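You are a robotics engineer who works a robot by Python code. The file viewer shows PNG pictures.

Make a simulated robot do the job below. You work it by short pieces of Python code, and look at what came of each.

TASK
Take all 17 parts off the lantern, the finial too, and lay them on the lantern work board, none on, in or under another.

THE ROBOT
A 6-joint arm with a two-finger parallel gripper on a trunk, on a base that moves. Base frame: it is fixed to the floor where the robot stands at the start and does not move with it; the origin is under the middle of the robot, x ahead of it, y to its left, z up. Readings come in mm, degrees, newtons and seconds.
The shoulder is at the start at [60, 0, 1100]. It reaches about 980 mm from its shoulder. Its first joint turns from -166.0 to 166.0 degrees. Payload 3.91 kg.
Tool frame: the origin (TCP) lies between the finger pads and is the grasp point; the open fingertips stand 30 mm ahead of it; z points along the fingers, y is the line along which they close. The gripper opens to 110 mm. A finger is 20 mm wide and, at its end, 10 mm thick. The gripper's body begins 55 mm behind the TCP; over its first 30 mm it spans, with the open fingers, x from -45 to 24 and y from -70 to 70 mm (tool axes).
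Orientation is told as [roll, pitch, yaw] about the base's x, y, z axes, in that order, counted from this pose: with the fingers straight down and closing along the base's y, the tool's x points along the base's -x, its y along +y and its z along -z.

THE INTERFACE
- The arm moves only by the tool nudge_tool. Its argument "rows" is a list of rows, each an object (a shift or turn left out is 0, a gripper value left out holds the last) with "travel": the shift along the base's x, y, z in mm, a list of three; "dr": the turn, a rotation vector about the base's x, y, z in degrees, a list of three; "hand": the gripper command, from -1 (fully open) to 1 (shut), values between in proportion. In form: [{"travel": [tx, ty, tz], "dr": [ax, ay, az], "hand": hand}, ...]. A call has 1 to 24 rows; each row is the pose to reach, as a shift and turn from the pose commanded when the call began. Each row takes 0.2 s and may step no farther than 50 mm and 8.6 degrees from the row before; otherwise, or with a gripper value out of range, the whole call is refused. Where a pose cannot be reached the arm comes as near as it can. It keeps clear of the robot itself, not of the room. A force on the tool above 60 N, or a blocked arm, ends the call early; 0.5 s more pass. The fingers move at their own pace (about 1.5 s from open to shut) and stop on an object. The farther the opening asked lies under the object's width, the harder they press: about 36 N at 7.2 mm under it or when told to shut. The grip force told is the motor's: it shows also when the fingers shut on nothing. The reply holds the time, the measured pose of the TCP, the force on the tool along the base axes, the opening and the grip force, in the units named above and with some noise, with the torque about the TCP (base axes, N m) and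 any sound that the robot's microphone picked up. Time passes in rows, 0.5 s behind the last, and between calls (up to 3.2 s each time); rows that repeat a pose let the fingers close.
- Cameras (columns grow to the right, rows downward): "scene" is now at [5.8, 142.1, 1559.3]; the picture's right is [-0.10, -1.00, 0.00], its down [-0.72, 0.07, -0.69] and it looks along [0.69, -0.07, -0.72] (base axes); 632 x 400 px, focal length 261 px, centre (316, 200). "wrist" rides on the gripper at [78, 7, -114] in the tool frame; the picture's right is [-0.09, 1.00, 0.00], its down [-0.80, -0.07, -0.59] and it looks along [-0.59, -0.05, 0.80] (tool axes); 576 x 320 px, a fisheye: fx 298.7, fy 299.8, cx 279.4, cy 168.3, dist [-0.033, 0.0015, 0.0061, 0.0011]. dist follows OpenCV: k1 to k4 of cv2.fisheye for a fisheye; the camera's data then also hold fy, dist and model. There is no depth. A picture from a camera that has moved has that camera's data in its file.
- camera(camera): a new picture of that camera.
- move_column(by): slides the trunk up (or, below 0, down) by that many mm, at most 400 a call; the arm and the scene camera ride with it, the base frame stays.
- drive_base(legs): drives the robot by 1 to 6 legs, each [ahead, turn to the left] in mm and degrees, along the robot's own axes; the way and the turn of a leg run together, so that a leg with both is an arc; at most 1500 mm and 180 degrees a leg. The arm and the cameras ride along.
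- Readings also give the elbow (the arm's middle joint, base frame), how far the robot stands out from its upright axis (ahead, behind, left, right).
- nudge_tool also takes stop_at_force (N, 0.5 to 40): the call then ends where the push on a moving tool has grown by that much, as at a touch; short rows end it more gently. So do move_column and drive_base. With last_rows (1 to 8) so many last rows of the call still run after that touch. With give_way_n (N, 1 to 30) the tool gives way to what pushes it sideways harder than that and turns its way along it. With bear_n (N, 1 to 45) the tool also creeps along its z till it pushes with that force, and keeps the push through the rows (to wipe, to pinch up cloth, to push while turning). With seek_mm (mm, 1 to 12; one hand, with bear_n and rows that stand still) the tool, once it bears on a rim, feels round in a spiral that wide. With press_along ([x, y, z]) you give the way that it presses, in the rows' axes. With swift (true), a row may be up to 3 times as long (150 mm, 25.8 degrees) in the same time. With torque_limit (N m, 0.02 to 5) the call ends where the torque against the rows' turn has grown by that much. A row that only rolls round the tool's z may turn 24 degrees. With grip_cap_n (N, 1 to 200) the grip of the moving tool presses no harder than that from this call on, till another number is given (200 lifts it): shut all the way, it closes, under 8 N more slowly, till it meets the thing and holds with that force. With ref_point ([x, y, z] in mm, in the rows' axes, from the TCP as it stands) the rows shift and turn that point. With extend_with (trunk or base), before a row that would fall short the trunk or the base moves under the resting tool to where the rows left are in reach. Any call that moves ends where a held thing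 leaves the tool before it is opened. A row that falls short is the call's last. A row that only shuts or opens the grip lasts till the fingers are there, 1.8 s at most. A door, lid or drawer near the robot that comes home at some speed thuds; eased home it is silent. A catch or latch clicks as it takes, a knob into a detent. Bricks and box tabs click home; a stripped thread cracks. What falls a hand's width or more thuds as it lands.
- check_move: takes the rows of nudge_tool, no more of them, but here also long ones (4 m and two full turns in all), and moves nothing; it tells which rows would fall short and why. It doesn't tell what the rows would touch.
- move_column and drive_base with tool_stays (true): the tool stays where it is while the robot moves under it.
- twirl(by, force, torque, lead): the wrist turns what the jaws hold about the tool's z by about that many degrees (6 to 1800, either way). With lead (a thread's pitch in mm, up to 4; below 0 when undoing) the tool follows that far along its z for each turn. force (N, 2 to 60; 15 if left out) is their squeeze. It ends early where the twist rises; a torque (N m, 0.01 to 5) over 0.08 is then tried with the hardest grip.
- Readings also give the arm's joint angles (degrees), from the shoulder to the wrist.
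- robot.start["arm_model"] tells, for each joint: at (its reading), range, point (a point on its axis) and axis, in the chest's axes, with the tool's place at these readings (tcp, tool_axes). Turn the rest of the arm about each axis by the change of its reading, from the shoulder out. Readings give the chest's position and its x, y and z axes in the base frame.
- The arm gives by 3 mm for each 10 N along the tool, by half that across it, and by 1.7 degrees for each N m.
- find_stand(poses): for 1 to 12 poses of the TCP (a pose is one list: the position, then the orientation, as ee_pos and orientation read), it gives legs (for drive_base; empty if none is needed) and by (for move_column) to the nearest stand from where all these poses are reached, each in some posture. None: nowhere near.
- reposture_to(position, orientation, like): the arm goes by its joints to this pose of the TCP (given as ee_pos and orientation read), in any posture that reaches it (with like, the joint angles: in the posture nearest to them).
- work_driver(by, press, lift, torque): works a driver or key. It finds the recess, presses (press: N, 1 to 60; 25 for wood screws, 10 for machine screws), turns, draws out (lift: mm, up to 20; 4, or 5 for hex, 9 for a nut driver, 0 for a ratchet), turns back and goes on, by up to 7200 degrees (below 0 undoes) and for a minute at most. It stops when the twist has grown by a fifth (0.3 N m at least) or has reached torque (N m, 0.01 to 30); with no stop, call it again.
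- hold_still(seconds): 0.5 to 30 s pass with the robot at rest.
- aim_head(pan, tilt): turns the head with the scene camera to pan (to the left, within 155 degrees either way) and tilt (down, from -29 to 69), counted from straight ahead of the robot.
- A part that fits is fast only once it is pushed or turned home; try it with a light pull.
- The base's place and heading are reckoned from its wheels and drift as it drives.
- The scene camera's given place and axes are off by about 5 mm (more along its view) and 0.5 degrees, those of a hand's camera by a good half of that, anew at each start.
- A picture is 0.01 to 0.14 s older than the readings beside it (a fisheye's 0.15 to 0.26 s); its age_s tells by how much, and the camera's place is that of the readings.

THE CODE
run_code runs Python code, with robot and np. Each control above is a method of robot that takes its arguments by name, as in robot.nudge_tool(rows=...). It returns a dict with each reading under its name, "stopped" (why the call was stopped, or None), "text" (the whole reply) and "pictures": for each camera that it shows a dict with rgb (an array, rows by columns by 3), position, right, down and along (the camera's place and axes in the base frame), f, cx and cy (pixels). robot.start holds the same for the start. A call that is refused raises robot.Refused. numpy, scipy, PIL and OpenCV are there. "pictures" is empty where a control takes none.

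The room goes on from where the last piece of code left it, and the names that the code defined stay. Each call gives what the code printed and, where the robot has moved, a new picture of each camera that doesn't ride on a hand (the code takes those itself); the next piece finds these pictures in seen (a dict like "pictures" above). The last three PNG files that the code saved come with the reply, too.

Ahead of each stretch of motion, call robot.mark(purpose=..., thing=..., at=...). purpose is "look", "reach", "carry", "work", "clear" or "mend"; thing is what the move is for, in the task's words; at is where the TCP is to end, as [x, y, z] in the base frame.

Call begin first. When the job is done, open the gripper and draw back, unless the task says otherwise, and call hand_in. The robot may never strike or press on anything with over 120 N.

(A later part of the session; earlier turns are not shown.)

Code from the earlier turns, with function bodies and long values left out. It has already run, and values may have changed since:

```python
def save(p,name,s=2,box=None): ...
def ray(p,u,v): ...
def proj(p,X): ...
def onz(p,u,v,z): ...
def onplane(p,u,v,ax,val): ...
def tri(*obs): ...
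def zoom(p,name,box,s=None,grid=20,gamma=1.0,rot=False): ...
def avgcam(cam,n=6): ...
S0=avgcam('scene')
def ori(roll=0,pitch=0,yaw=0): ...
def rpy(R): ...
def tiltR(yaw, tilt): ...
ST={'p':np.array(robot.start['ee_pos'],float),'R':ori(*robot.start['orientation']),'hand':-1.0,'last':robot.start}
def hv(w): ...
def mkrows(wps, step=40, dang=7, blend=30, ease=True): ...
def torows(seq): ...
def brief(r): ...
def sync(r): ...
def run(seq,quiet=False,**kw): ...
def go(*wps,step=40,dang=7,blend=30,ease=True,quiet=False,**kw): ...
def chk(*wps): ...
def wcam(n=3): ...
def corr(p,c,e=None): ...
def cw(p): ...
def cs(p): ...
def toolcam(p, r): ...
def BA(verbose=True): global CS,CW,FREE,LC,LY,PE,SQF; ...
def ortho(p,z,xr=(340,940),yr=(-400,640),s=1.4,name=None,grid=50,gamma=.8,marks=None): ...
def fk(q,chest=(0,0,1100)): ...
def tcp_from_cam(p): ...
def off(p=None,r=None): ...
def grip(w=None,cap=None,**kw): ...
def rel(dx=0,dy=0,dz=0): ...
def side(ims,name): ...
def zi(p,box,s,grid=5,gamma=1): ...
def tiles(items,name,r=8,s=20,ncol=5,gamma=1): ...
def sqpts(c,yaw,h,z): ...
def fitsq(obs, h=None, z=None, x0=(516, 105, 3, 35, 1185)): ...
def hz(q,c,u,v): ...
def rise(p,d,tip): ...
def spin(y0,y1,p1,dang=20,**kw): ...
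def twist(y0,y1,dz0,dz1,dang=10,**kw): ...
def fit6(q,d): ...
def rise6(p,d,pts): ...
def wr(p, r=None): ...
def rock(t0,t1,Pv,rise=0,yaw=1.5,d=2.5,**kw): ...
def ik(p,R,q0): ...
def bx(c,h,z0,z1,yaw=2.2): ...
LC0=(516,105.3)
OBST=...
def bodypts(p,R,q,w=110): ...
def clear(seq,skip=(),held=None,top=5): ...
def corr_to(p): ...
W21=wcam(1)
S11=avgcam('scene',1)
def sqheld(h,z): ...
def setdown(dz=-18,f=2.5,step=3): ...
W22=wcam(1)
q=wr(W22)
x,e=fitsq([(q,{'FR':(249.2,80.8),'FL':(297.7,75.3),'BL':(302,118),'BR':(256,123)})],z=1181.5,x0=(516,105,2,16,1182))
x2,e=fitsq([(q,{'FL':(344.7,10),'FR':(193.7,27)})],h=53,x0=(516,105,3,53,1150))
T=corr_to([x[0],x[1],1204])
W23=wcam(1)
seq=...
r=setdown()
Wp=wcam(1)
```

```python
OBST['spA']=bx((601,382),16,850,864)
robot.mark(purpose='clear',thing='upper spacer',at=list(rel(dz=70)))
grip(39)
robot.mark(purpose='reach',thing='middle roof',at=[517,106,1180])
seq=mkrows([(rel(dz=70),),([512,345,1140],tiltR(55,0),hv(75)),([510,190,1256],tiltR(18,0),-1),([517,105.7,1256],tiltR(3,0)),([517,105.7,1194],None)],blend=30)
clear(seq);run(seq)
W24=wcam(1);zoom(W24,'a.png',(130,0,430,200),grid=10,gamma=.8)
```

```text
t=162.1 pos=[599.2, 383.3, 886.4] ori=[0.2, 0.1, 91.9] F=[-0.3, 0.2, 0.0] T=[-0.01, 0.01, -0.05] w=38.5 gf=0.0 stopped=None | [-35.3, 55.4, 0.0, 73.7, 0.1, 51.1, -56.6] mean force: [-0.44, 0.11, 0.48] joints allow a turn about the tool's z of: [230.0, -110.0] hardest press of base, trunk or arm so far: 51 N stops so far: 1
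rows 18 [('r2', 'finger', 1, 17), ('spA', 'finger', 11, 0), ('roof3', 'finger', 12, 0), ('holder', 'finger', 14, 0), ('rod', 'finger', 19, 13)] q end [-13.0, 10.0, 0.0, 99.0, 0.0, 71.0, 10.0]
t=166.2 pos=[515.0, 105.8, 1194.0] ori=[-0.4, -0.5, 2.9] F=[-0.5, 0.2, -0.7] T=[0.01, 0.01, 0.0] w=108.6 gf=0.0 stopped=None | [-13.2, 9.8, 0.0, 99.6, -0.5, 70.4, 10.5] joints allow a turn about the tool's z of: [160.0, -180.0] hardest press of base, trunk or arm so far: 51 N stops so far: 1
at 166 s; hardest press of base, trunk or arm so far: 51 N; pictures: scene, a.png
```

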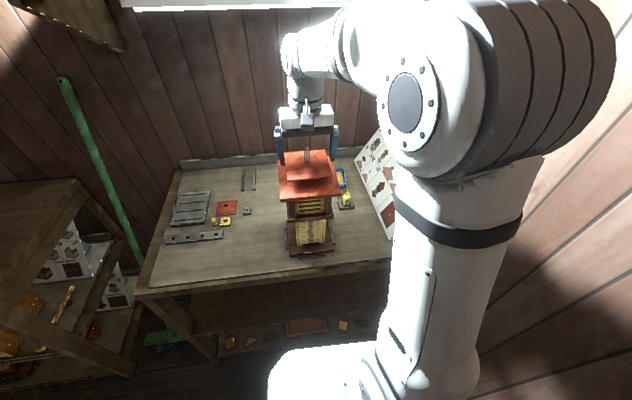

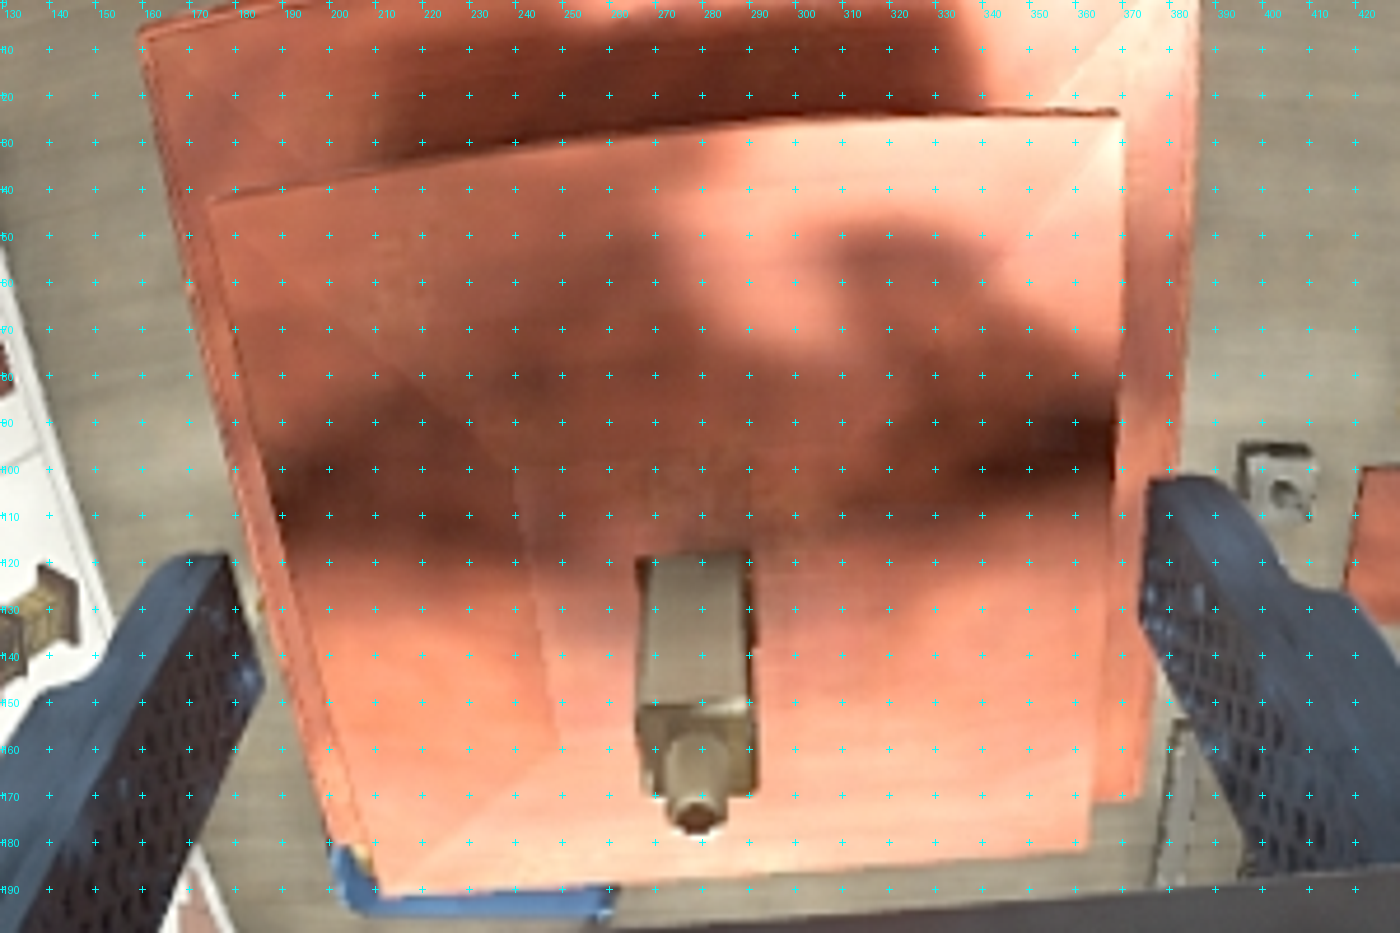

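```python
q=wr(W24)
x,e=fitsq([(q,{'FL':(370,24.5),'FR':(174.7,43.3),'BL':(363,181.3),'BR':(211.3,192)})],h=53,x0=(516,105,3,53,1150));print(x,e,off(W24))
r=ST['last'];Rm=ori(*r['orientation']);print('roof in tool',Rm.inv().apply(np.r_[x[:2],x[4]]-r['ee_pos']).round(2),ST['p'],rpy(ST['R']))
d=np.r_[x[:2],x[4]+26.5]-np.array(r['ee_pos'])
# the tool leans a little: level it, about the fingertips
dR=tiltR(x[2],0)*Rm.inv();print(d,dR.as_rotvec(degrees=True))
T=ST['p']+d
r=go((T+[0,0,9],dR*ST['R']),(T,),step=3.5,blend=0,ease=False,stop_at_force=2.5)
W25=wcam(1);zoom(W25,'a.png',(130,0,430,200),grid=10,gamma=.8)
```

```text
[ 517.69  106.71    3.02   53.   1152.17] 0.94 [ 0.7  0.4 -1.7]
roof in tool [-2.37  1.06 41.85] [ 517.   105.7 1194. ] [0. 0. 3.]
[  2.69   0.91 -15.33] [0.37364459 0.51998636 0.12174408]
t=167.5 pos=[519.0, 105.8, 1179.5] ori=[0.2, 0.0, 2.9] F=[0.7, 0.4, 0.5] T=[0.01, 0.02, 0.0] w=108.6 gf=0.1 stopped=None | [-13.0, 11.0, 0.0, 100.6, 0.2, 68.5, 10.0] joints allow a turn about the tool's z of: [160.0, -180.0] hardest press of base, trunk or arm so far: 51 N stops so far: 1
at 168 s; hardest press of base, trunk or arm so far: 51 N; pictures: scene, a.png
```

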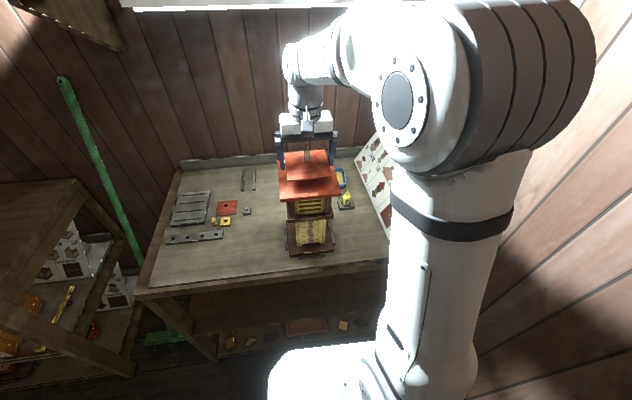

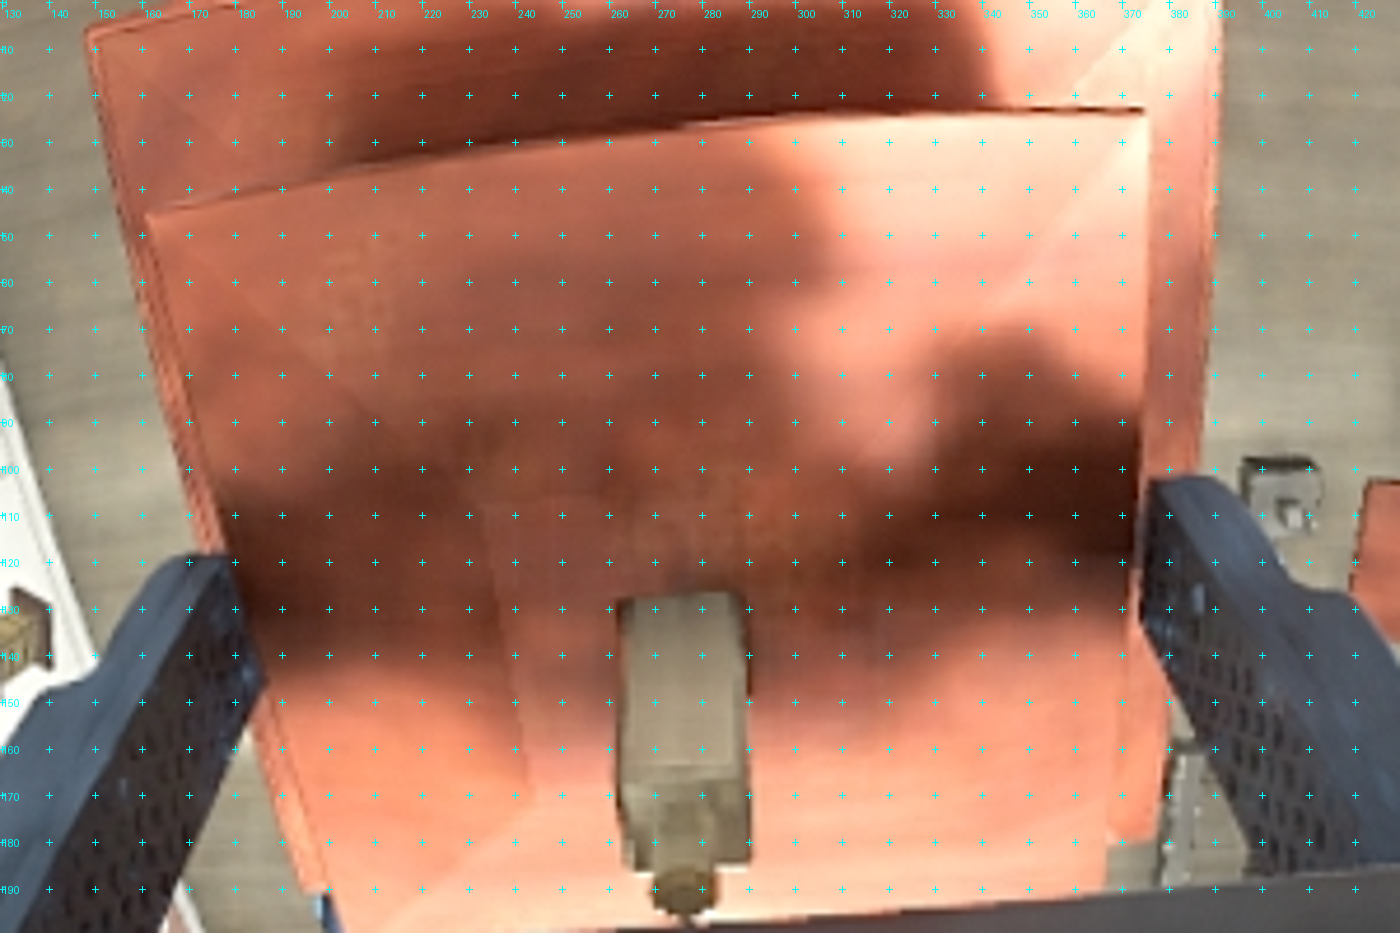

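```python
r=grip(cap=18)
assert 103<r['grip_width']<108
robot.mark(purpose='carry',thing='middle roof',at=[573,303,882])
r=go((rel(dz=62),),step=6,ease=False,stop_at_force=3.2)
W26=wcam(1);zoom(W26,'a.png',(130,0,430,200),grid=10,gamma=.8)
S12=avgcam('scene',1);zoom(S12,'b.png',(250,100,370,230),grid=10,gamma=.8)
OBST.pop('r2')
for ty in (296,303):
    seq=mkrows([(rel(dz=10),),([510,215,1254],),([515,330,1150],tiltR(2.2,0)),([570,320,1000],None),([572,ty,930],None),([572,ty,894],None)],blend=40)
    clear(seq,held=sqheld(53,31),top=8)
```

```text
t=168.3 pos=[519.1, 105.4, 1179.2] ori=[0.2, 0.1, 3.2] F=[-0.9, 1.6, 0.4] T=[-0.01, -0.03, -0.01] w=105.2 gf=17.1 stopped=None | [-12.9, 11.0, 0.0, 100.6, 0.2, 68.5, 9.6] mean force: [-0.15, -0.15, 0.12] joints allow a turn about the tool's z of: [160.0, -180.0] hardest press of base, trunk or arm so far: 51 N stops so far: 1
t=171.3 pos=[519.5, 103.8, 1241.6] ori=[0.2, 0.2, 3.3] F=[0.0, 0.6, -0.7] T=[0.01, 0.02, -0.02] w=105.2 gf=16.6 stopped=None | [-12.9, 9.3, 0.0, 92.9, 0.2, 78.0, 9.6] joints allow a turn about the tool's z of: [160.0, -180.0] hardest press of base, trunk or arm so far: 51 N stops so far: 1
rows 16 [('peg1', 'held', 7, 15), ('bench', 'finger', 12, 15), ('bench', 'held', 13, 15), ('roof3', 'held', 14, 15), ('rod', 'finger', 14, 0), ('rod', 'held', 16, 1), ('spA', 'held', 17, 15), ('shelf', 'wrist', 24, 0)] q end [-30.0, 46.0, 0.0, 92.0, 0.0, 42.0, 28.0]
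rows 15 [('peg1', 'held', 5, 14), ('spA', 'held', 10, 14), ('bench', 'finger', 12, 14), ('bench', 'held', 13, 14), ('roof3', 'held', 13, 14), ('rod', 'finger', 14, 0), ('rod', 'held', 16, 1), ('shelf', 'wrist', 25, 0)] q end [-31.0, 47.0, 0.0, 91.0, 0.0, 42.0, 28.0]
at 171 s; hardest press of base, trunk or arm so far: 51 N; pictures: scene, a.png, b.png
```

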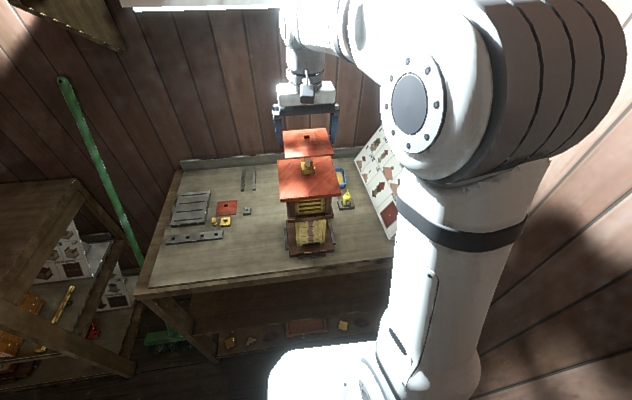

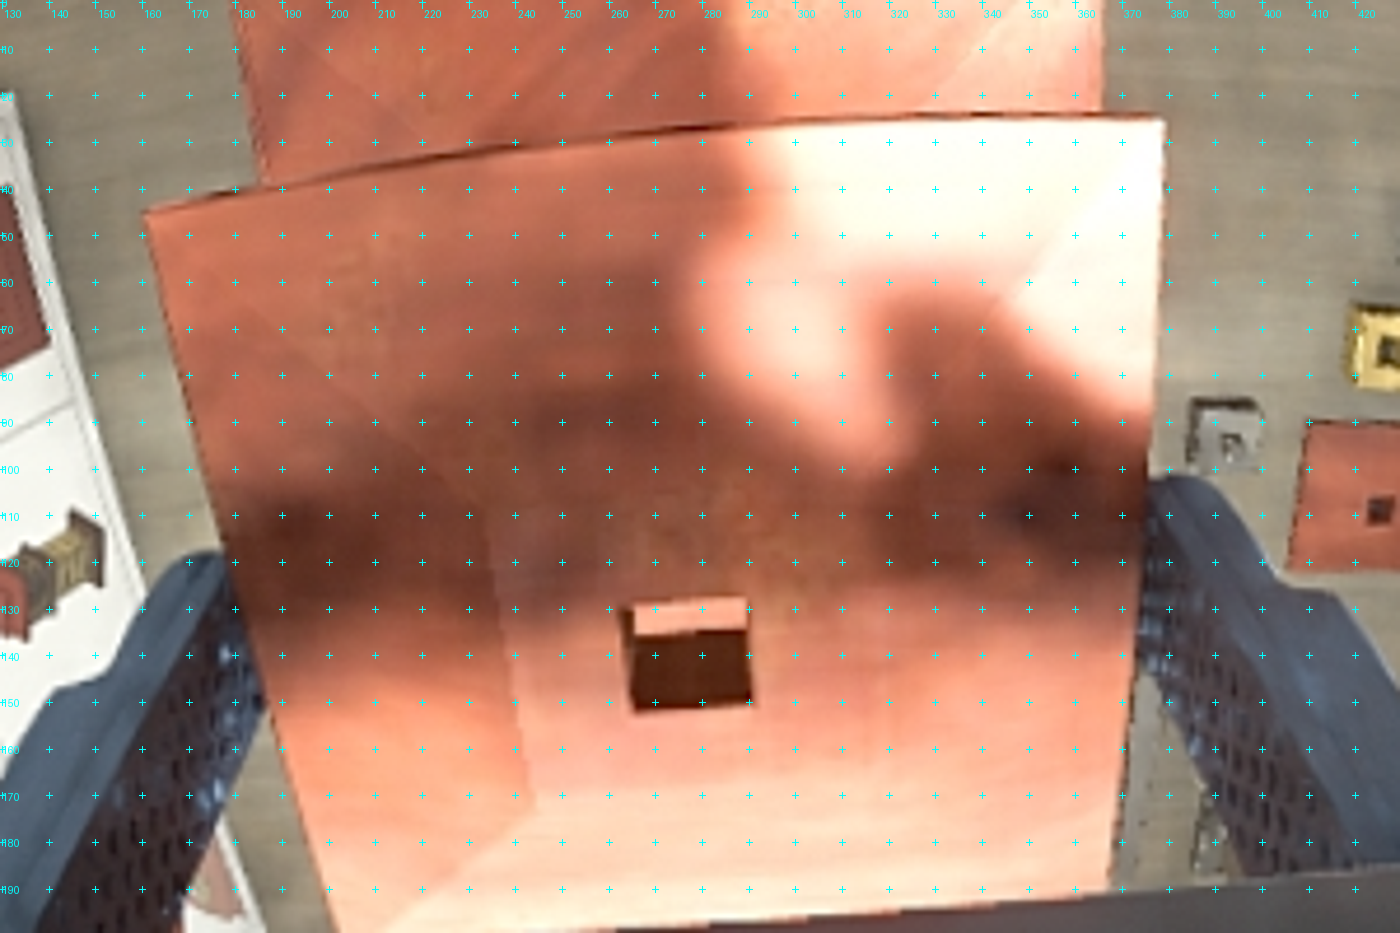

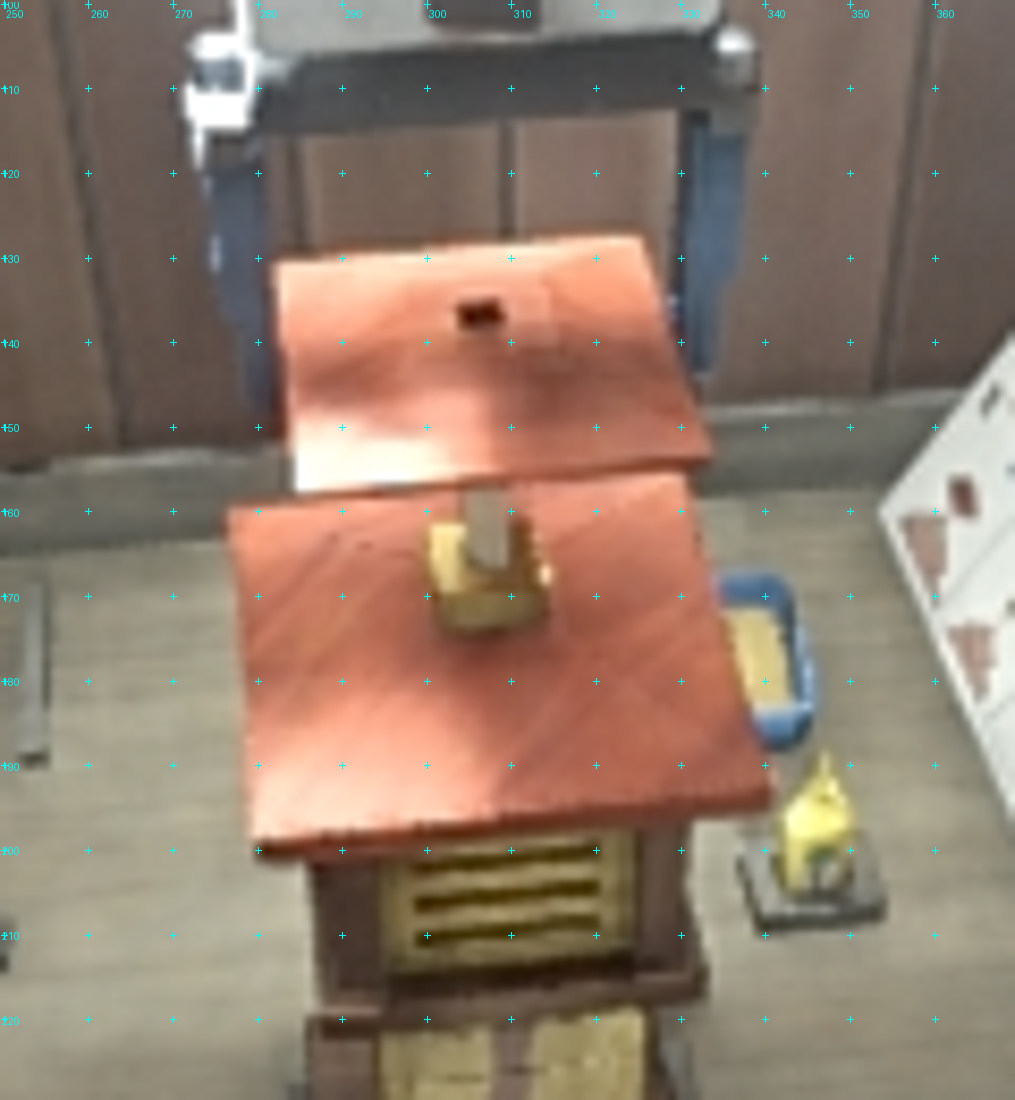

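```python
robot.mark(purpose='carry',thing='middle roof',at=[570,290,882])
seq=mkrows([(rel(dz=12),),([510,215,1256],),([515,325,1150],tiltR(2.2,0)),([566,315,1000],None),([569,290,935],None),([569,290,894],None)],blend=40)
clear(seq,held=sqheld(53,31),top=10);run(seq)
r=setdown()
Wp=wcam(1);zoom(Wp,'a.png',(100,0,460,200),grid=10,gamma=.8)
```

```text
rows 15 [('bench', 'finger', 12, 14), ('peg1', 'held', 13, 14), ('bench', 'held', 13, 14), ('rod', 'finger', 16, 0), ('rod', 'held', 18, 0), ('roof3', 'held', 19, 14), ('spA', 'held', 22, 14), ('shelf', 'wrist', 24, 0), ('shelf', 'fore', 24, 0), ('holder', 'held', 42, 14)] q end [-30.0, 46.0, 0.0, 93.0, 0.0, 41.0, 27.0]
t=174.9 pos=[569.5, 290.0, 895.0] ori=[-0.3, -0.3, 2.2] F=[-0.2, -0.5, -0.3] T=[0.0, -0.02, 0.0] w=105.2 gf=16.6 stopped=None | [-29.9, 45.6, 0.0, 92.9, -0.8, 41.4, 28.3] joints allow a turn about the tool's z of: [140.0, -200.0] hardest press of base, trunk or arm so far: 51 N stops so far: 1
t=176.6 pos=[567.8, 289.0, 883.0] ori=[-0.4, -0.2, 2.2] F=[-0.1, 1.5, -0.6] T=[-0.02, 0.01, 0.02] w=105.2 gf=16.9 stopped=stopped in row 6: the force on the tool changed by as much as was asked; the commanded pose now lies on the row's line, as far along as the tool got | [-29.8, 46.8, 0.0, 93.0, -0.8, 40.2, 28.3] joints allow a turn about the tool's z of: [140.0, -200.0] hardest press of base, trunk or arm so far: 51 N stops so far: 1 stopped in row 6: the force on the tool changed by as much as was asked; the commanded pose now lies on the row's line, as far along as the tool got
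at 177 s; hardest press of base, trunk or arm so far: 51 N; pictures: scene, a.png
```

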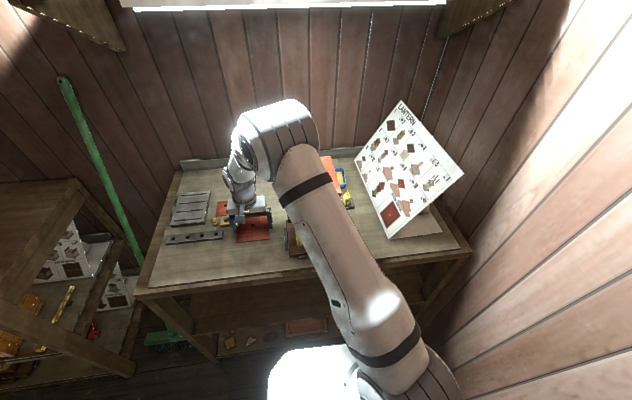

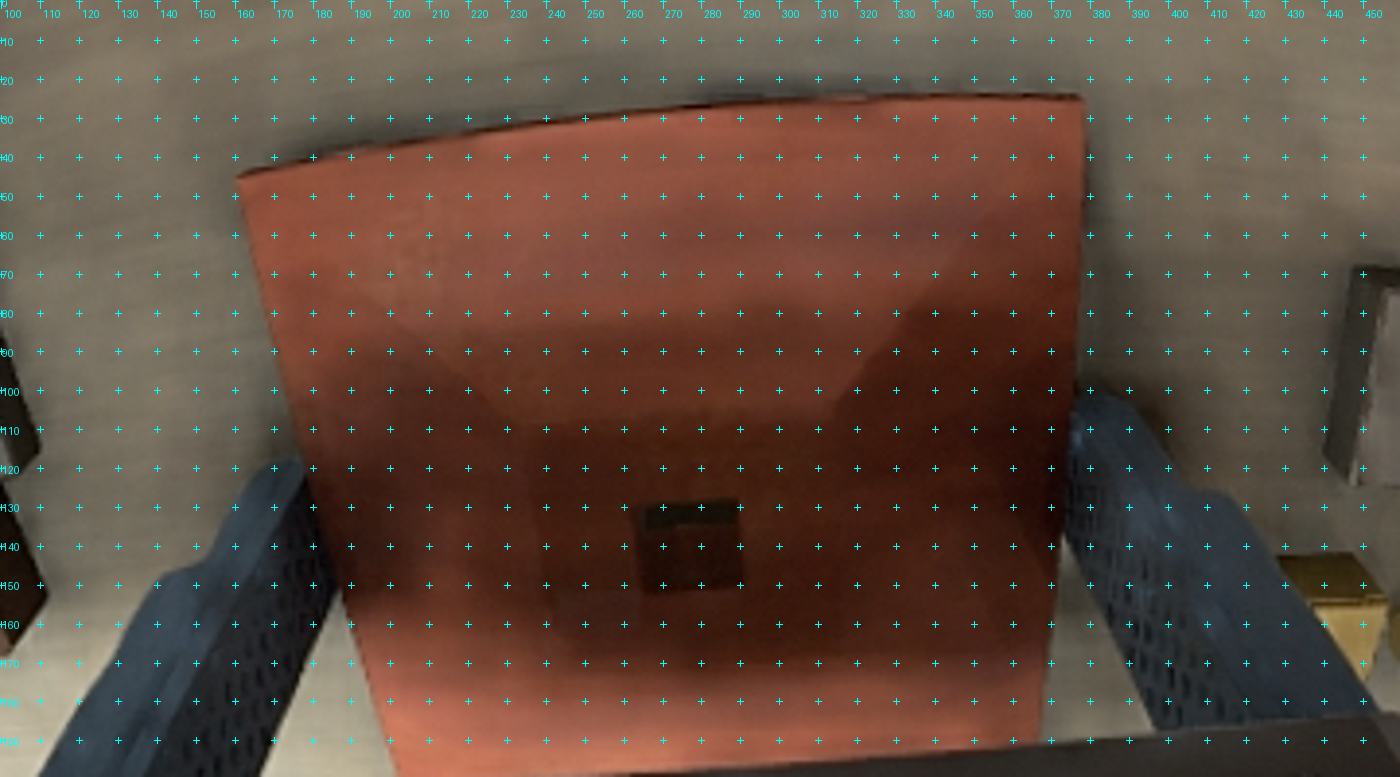

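```python
OBST['roof2']=bx((568,289),53,850,870);OBST['sp1']=bx(LC0,17,1130,1149)
robot.mark(purpose='clear',thing='middle roof',at=list(rel(dz=60)))
grip(110)
robot.mark(purpose='reach',thing='lower spacer',at=[517,106,1171])
seq=[(rel(dz=6),ST['R'],-1.)]+mkrows([(rel(dz=65),),([560,310,1020],None,hv(90)),([512,310,1150],None,hv(60)),([510,185,1256],None,hv(46)),([517.5,105.7,1256],tiltR(3,0)),([517.5,105.7,1205],None)],blend=30)
clear(seq);run(seq)
W27=wcam(1);zoom(W27,'a.png',(150,0,410,200),grid=10,gamma=.8)
```

```text
t=177.2 pos=[568.0, 289.1, 882.9] ori=[-0.3, -0.2, 2.2] F=[-0.4, -0.6, 0.6] T=[0.01, 0.01, -0.02] w=110.4 gf=0.1 stopped=None | [-29.8, 46.9, 0.0, 93.0, -0.7, 40.2, 28.1] mean force: [0.17, -0.44, 0.29] joints allow a turn about the tool's z of: [140.0, -200.0] hardest press of base, trunk or arm so far: 51 N stops so far: 1
rows 17 [('roof2', 'finger', 2, 0), ('bench', 'finger', 7, 0), ('spA', 'finger', 15, 0), ('rod', 'finger', 16, 14), ('sp1', 'finger', 25, 16)] q end [-13.0, 10.0, 0.0, 98.0, 0.0, 72.0, 10.0]
t=181.0 pos=[518.1, 106.4, 1204.2] ori=[0.4, 0.0, 2.9] F=[-0.8, -0.1, 0.3] T=[-0.01, 0.01, 0.03] w=45.9 gf=0.0 stopped=None | [-12.9, 10.0, 0.0, 97.8, 0.4, 72.1, 9.8] joints allow a turn about the tool's z of: [160.0, -180.0] hardest press of base, trunk or arm so far: 51 N stops so far: 1
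at 181 s; hardest press of base, trunk or arm so far: 51 N; pictures: scene, a.png
```

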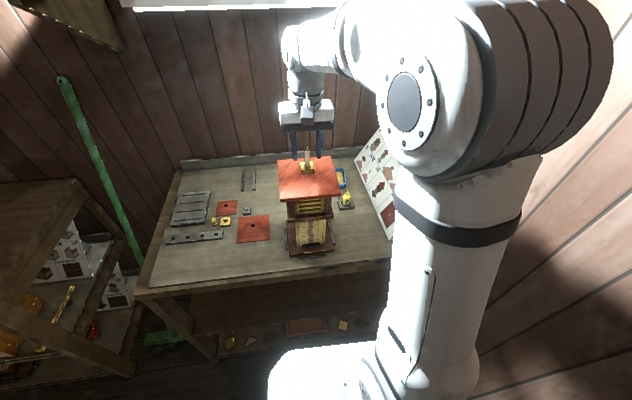

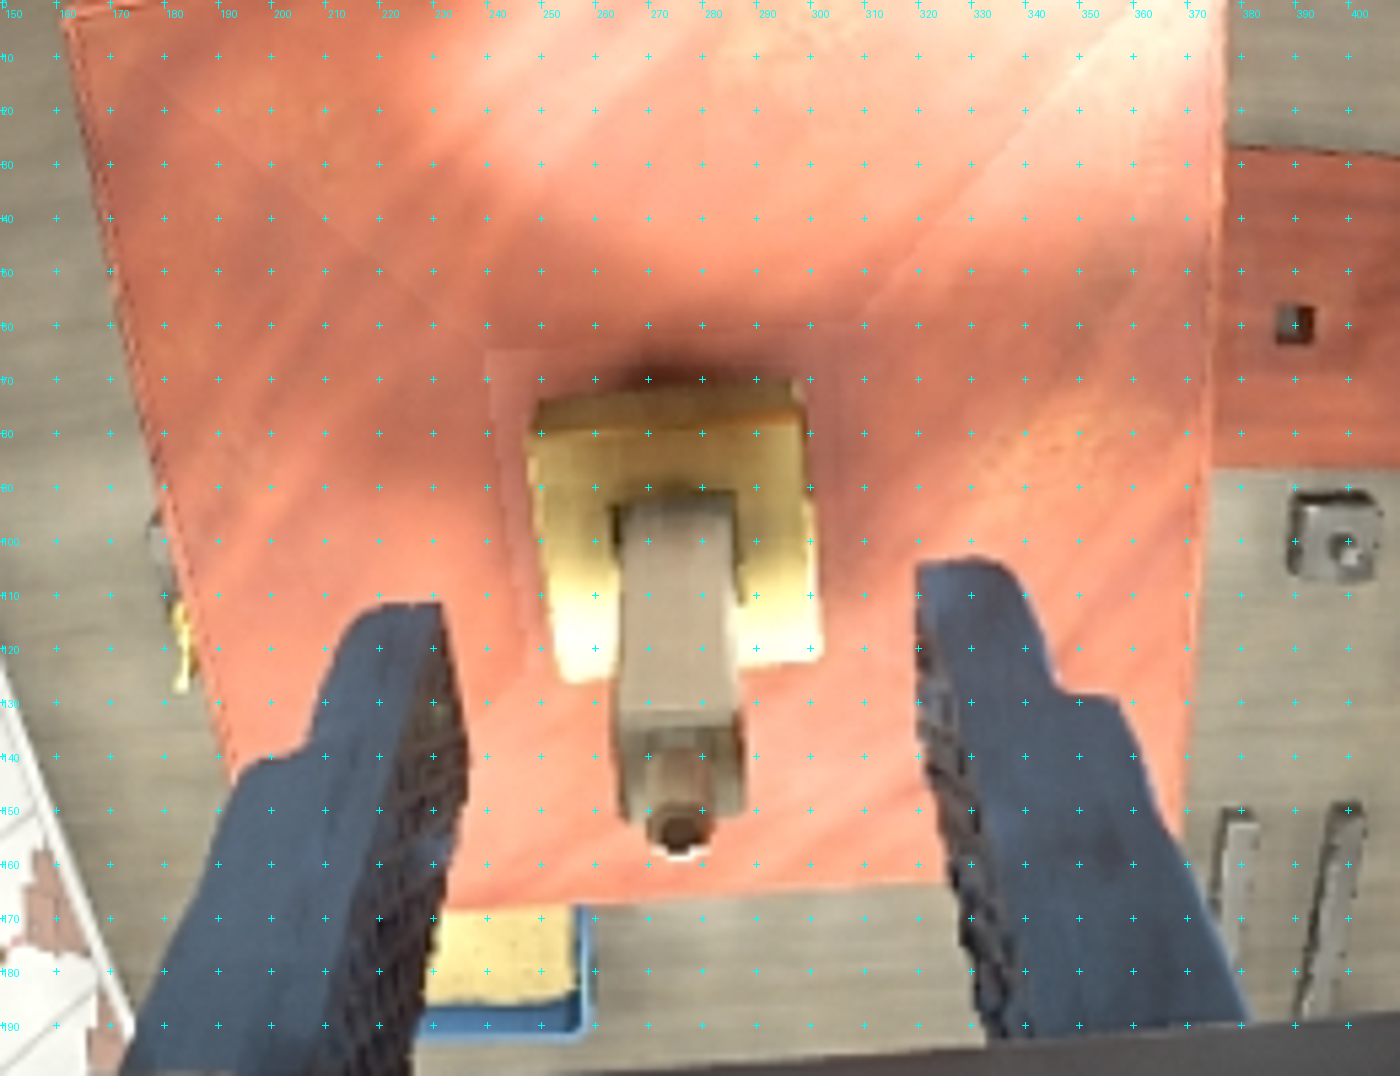

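```python
q=wr(W27)
x,e=fitsq([(q,{'FR':(246.8,81),'FL':(298.7,76),'BL':(302.3,122),'BR':(253.8,126.3)})],h=15.7,x0=(516,105,2,16,1147));print(x,e,off(W27))
T=corr_to([x[0],x[1],1171]);print(T)
go((T,tiltR(x[2],0),hv(42)),step=25)
r=grip(cap=14)
assert 28<r['grip_width']<35
robot.mark(purpose='carry',thing='lower spacer',at=[722,326,885])
r=go((rel(dz=72),),step=6,ease=False,stop_at_force=3)
assert not r['stopped']
OBST.pop('sp1')
for tg in ((722,330),(700,290)):
    seq=mkrows([(rel(dz=12),),([510,185,1258],),([515,335,1150],tiltR(2.2,0)),([*tg,1000],None),([*tg,896],None)],blend=50)
    clear(seq,held=sqheld(16,36),top=9)
W28=wcam(1);zoom(W28,'a.png',(160,0,400,200),grid=10,gamma=.8)
```

```text
[ 516.11  105.55    3.33   15.7  1148.56] 0.16 [ 1.6  0.6 -0.5]
[ 515.81  105.2  1171.4 ]
t=182.1 pos=[516.5, 107.4, 1170.4] ori=[0.3, 0.1, 3.2] F=[-0.4, -0.1, 0.3] T=[0.0, -0.02, -0.01] w=41.6 gf=0.1 stopped=None | [-13.0, 11.0, 0.0, 102.0, 0.4, 67.0, 9.7] joints allow a turn about the tool's z of: [160.0, -180.0] hardest press of base, trunk or arm so far: 51 N stops so far: 1
t=183.0 pos=[516.8, 107.3, 1170.9] ori=[0.3, 0.1, 3.2] F=[-0.7, -1.6, 0.2] T=[-0.05, 0.0, -0.04] w=31.7 gf=14.5 stopped=None | [-13.0, 11.0, 0.0, 101.9, 0.3, 67.1, 9.7] mean force: [-0.03, 0.08, 0.2] joints allow a turn about the tool's z of: [160.0, -180.0] hardest press of base, trunk or arm so far: 51 N stops so far: 1
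t=186.2 pos=[516.0, 106.6, 1243.6] ori=[0.3, 0.1, 3.2] F=[-0.9, 0.4, 0.2] T=[0.01, -0.02, -0.01] w=31.7 gf=13.4 stopped=None | [-13.0, 8.9, 0.0, 93.3, 0.3, 77.8, 9.7] joints allow a turn about the tool's z of: [160.0, -180.0] hardest press of base, trunk or arm so far: 51 N stops so far: 1
rows 18 [('bench', 'held', 10, 17), ('roof3', 'held', 12, 17), ('rails', 'held', 14, 17), ('bench', 'finger', 14, 17), ('rod', 'held', 15, 0), ('roof3', 'finger', 19, 17), ('rod', 'finger', 19, 0), ('rails', 'finger', 20, 17), ('r1', 'elbow', 21, 17)] q end [-26.0, 68.0, 0.0, 46.0, 0.0, 66.0, 24.0]
rows 17 [('bench', 'held', 10, 16), ('bench', 'finger', 14, 16), ('rod', 'held', 15, 0), ('rod', 'finger', 19, 0), ('peg1', 'held', 23, 16), ('r1', 'fore', 28, 16), ('peg1', 'finger', 29, 16), ('shelf', 'wrist', 30, 3), ('shelf', 'fore', 30, 3)] q end [-24.0, 61.0, 0.0, 61.0, 0.0, 58.0, 22.0]
at 186 s; hardest press of base, trunk or arm so far: 51 N; pictures: scene, a.png
```

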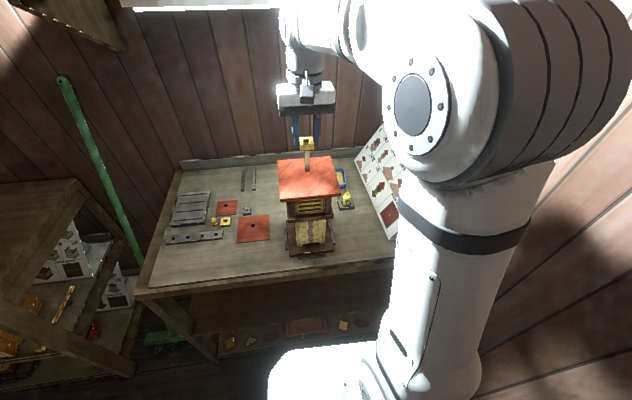

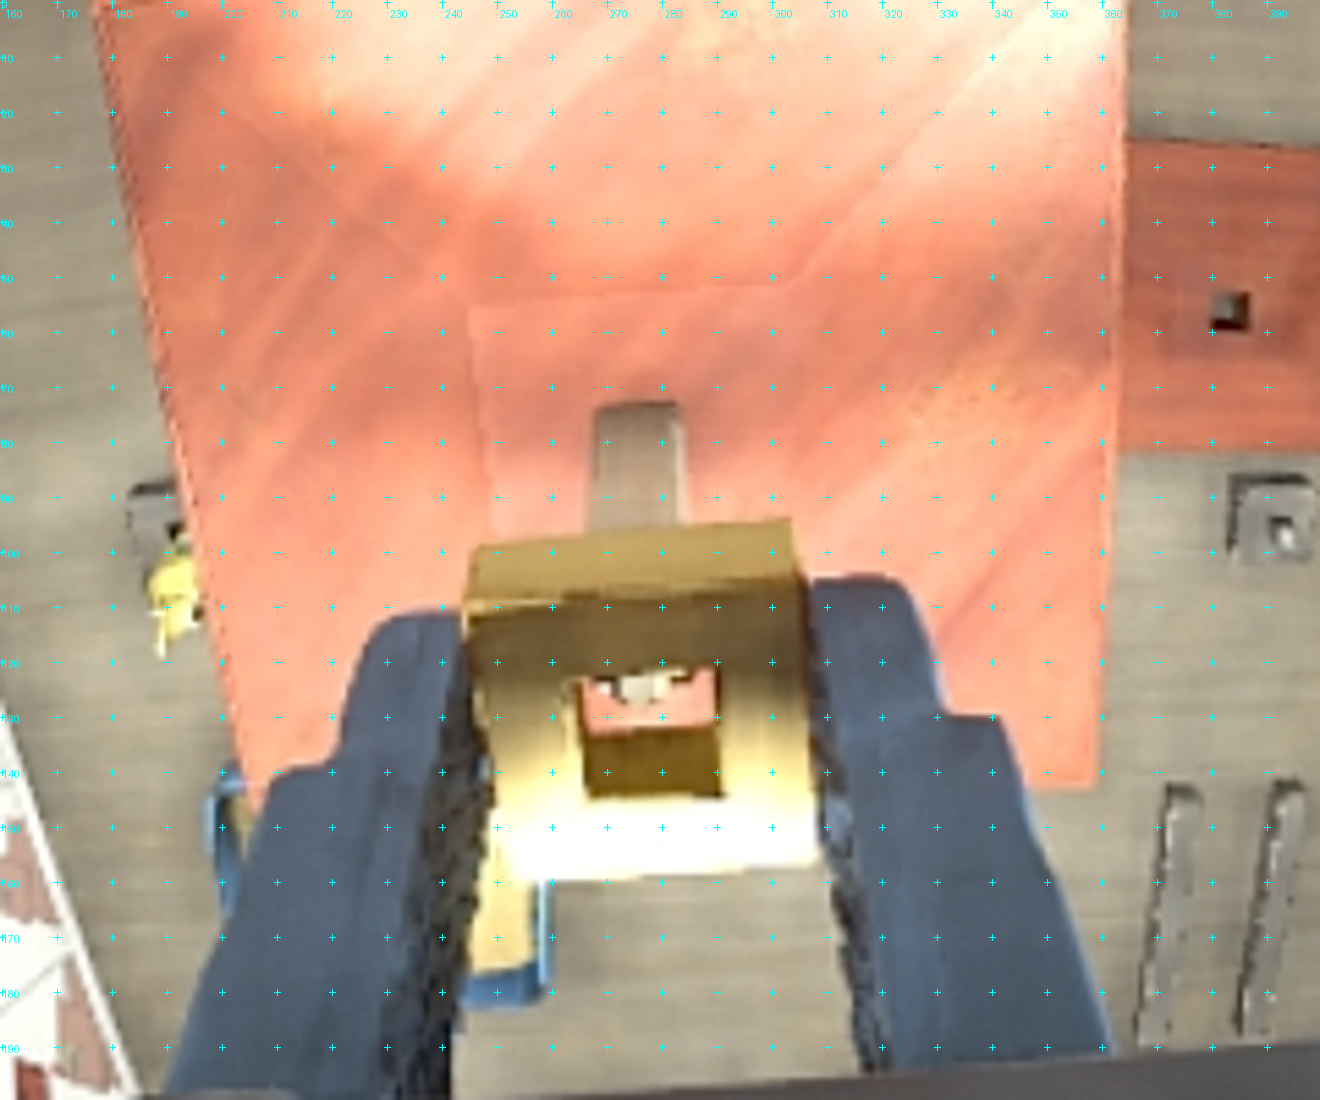

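```python
tg=(696,314)
robot.mark(purpose='carry',thing='lower spacer',at=[*tg,885])
seq=mkrows([(rel(dz=12),),([510,185,1258],),([515,330,1150],tiltR(2.2,0)),([*tg,1000],None),([*tg,897],None)],blend=50)
clear(seq,held=sqheld(16,36),top=9);run(seq)
r=setdown()
assert r['stopped'] and 880<r['ee_pos'][2]<890
OBST['spB']=bx(tg,16,850,864)
robot.mark(purpose='clear',thing='lower spacer',at=list(rel(dz=70)))
grip(39)
robot.mark(purpose='reach',thing='big roof',at=[517,106,1178])
seq=mkrows([(rel(dz=80),),([512,310,1155],None,hv(32)),([510,185,1256],None,hv(30)),([517,105.7,1258],tiltR(3,0)),([517,105.7,1215],None)],blend=30)
clear(seq);run(seq)
W29=wcam(1);zoom(W29,'a.png',(150,0,410,200),grid=10,gamma=.8)
```

```text
rows 17 [('bench', 'held', 11, 16), ('rod', 'held', 15, 0), ('bench', 'finger', 15, 16), ('rod', 'finger', 19, 0), ('peg1', 'held', 20, 16), ('peg1', 'finger', 26, 16), ('roof3', 'held', 27, 16), ('shelf', 'wrist', 30, 3), ('shelf', 'fore', 30, 3)] q end [-26.0, 62.0, 0.0, 58.0, 0.0, 60.0, 24.0]
t=190.2 pos=[696.2, 314.2, 896.8] ori=[0.2, -0.2, 2.1] F=[-0.4, -0.2, 0.2] T=[0.0, 0.03, 0.01] w=31.7 gf=14.2 stopped=None | [-26.3, 61.8, 0.0, 58.5, 0.1, 59.4, 24.2] joints allow a turn about the tool's z of: [140.0, -190.0] hardest press of base, trunk or arm so far: 51 N stops so far: 1
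t=191.7 pos=[696.9, 315.1, 886.1] ori=[0.2, -0.1, 2.1] F=[0.0, -0.1, 1.3] T=[-0.01, 0.02, 0.01] w=31.7 gf=14.0 stopped=stopped in row 5: the force on the tool changed by as much as was asked; the commanded pose now lies on the row's line, as far along as the tool got | [-26.3, 62.7, 0.0, 58.3, 0.1, 58.7, 24.1] joints allow a turn about the tool's z of: [140.0, -190.0] hardest press of base, trunk or arm so far: 51 N stops so far: 1 stopped in row 5: the force on the tool changed by as much as was asked; the commanded pose now lies on the row's line, as far along as the tool got
t=192.2 pos=[699.0, 315.4, 885.9] ori=[0.2, -0.1, 2.1] F=[0.3, 0.4, -0.7] T=[-0.01, -0.01, 0.0] w=38.5 gf=0.1 stopped=None | [-26.3, 62.8, 0.0, 58.2, 0.1, 58.8, 24.1] mean force: [-0.03, -0.45, 0.17] joints allow a turn about the tool's z of: [140.0, -190.0] hardest press of base, trunk or arm so far: 51 N stops so far: 1
rows 18 [('rod', 'finger', 9, 16), ('spB', 'finger', 11, 0), ('roof3', 'finger', 16, 0), ('bench', 'finger', 25, 0), ('peg1', 'finger', 27, 0)] q end [-13.0, 9.0, 0.0, 97.0, 0.0, 74.0, 10.0]
t=196.2 pos=[517.7, 105.3, 1214.7] ori=[-0.1, 0.0, 3.2] F=[0.6, -0.2, -0.8] T=[-0.03, 0.02, -0.04] w=30.2 gf=0.1 stopped=None | [-13.0, 9.6, 0.0, 96.8, -0.1, 73.6, 9.8] joints allow a turn about the tool's z of: [160.0, -180.0] hardest press of base, trunk or arm so far: 51 N stops so far: 1
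at 196 s; hardest press of base, trunk or arm so far: 51 N; pictures: scene, a.png
```

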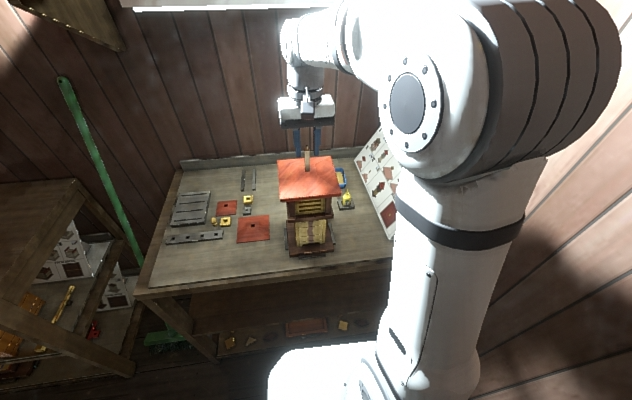

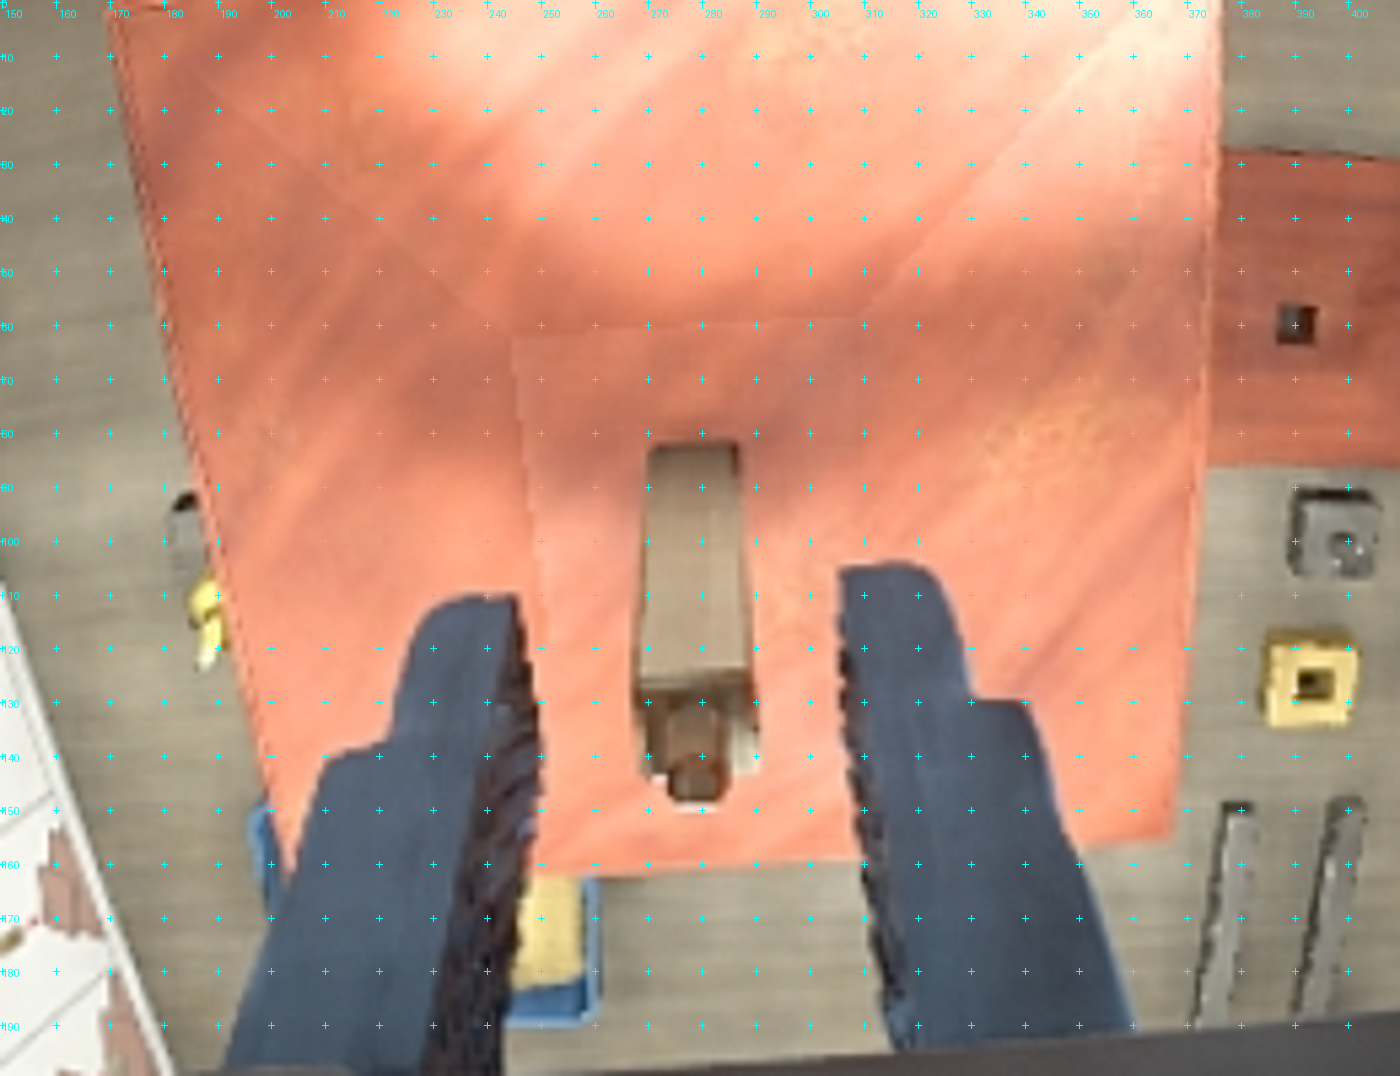

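```python
q=wr(W29)
a=onz(q,279.2,143.8,1205.5);b=onz(q,278,81.5,1135)+[5.5,0,0];print(a,b,off(W29))
c=(a+b)/2
T=corr_to([c[0],c[1],1178]);print(T)
go((T,tiltR(3.2,0),hv(22)),step=25)
r=grip(cap=32)
assert 8<r['grip_width']<14
robot.mark(purpose='carry',thing='big roof',at=[500,-65,925])
r=go((rel(dz=24),),step=6,ease=False,stop_at_force=6)
W30=wcam(1);zoom(W30,'a.png',(100,0,460,200),grid=10,gamma=.8)
S13=avgcam('scene',1);zoom(S13,'b.png',(260,130,370,270),grid=10,gamma=.8)
side([ortho(cs(S0),851,xr=(380,700),yr=(-200,100),s=2.5,grid=20),ortho(cw(W21),851,xr=(380,700),yr=(-200,100),s=2.5,grid=20)],'c.png')
```

```text
[ 517.59999453  106.4049906  1205.5       ] [ 516.48564607  105.61711326 1135.        ] [0.8 1.  0.3]
[ 516.6928203   106.21105193 1178.15      ]
t=197.7 pos=[516.3, 105.2, 1177.6] ori=[-0.1, 0.0, 3.2] F=[0.0, -0.3, -0.2] T=[0.02, 0.01, -0.02] w=26.6 gf=0.2 stopped=None | [-13.2, 10.7, 0.0, 101.0, -0.1, 68.2, 10.0] joints allow a turn about the tool's z of: [160.0, -180.0] hardest press of base, trunk or arm so far: 51 N stops so far: 1
t=198.7 pos=[518.5, 106.1, 1179.4] ori=[-0.1, -0.2, 3.2] F=[0.4, -0.5, -0.1] T=[-0.06, -0.01, -0.03] w=11.7 gf=28.7 stopped=None | [-13.1, 10.7, 0.0, 100.9, -0.1, 68.2, 10.0] mean force: [-0.12, 0.03, 0.46] joints allow a turn about the tool's z of: [160.0, -180.0] hardest press of base, trunk or arm so far: 51 N stops so far: 1
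t=200.1 pos=[517.4, 105.5, 1202.9] ori=[0.0, 0.1, 3.2] F=[0.1, 0.5, -2.2] T=[0.03, -0.01, 0.01] w=11.7 gf=28.0 stopped=None | [-13.1, 9.8, 0.0, 98.3, 0.0, 71.8, 10.0] joints allow a turn about the tool's z of: [160.0, -180.0] hardest press of base, trunk or arm so far: 51 N stops so far: 1
at 200 s; hardest press of base, trunk or arm so far: 51 N; pictures: scene, a.png, b.png, c.png
```

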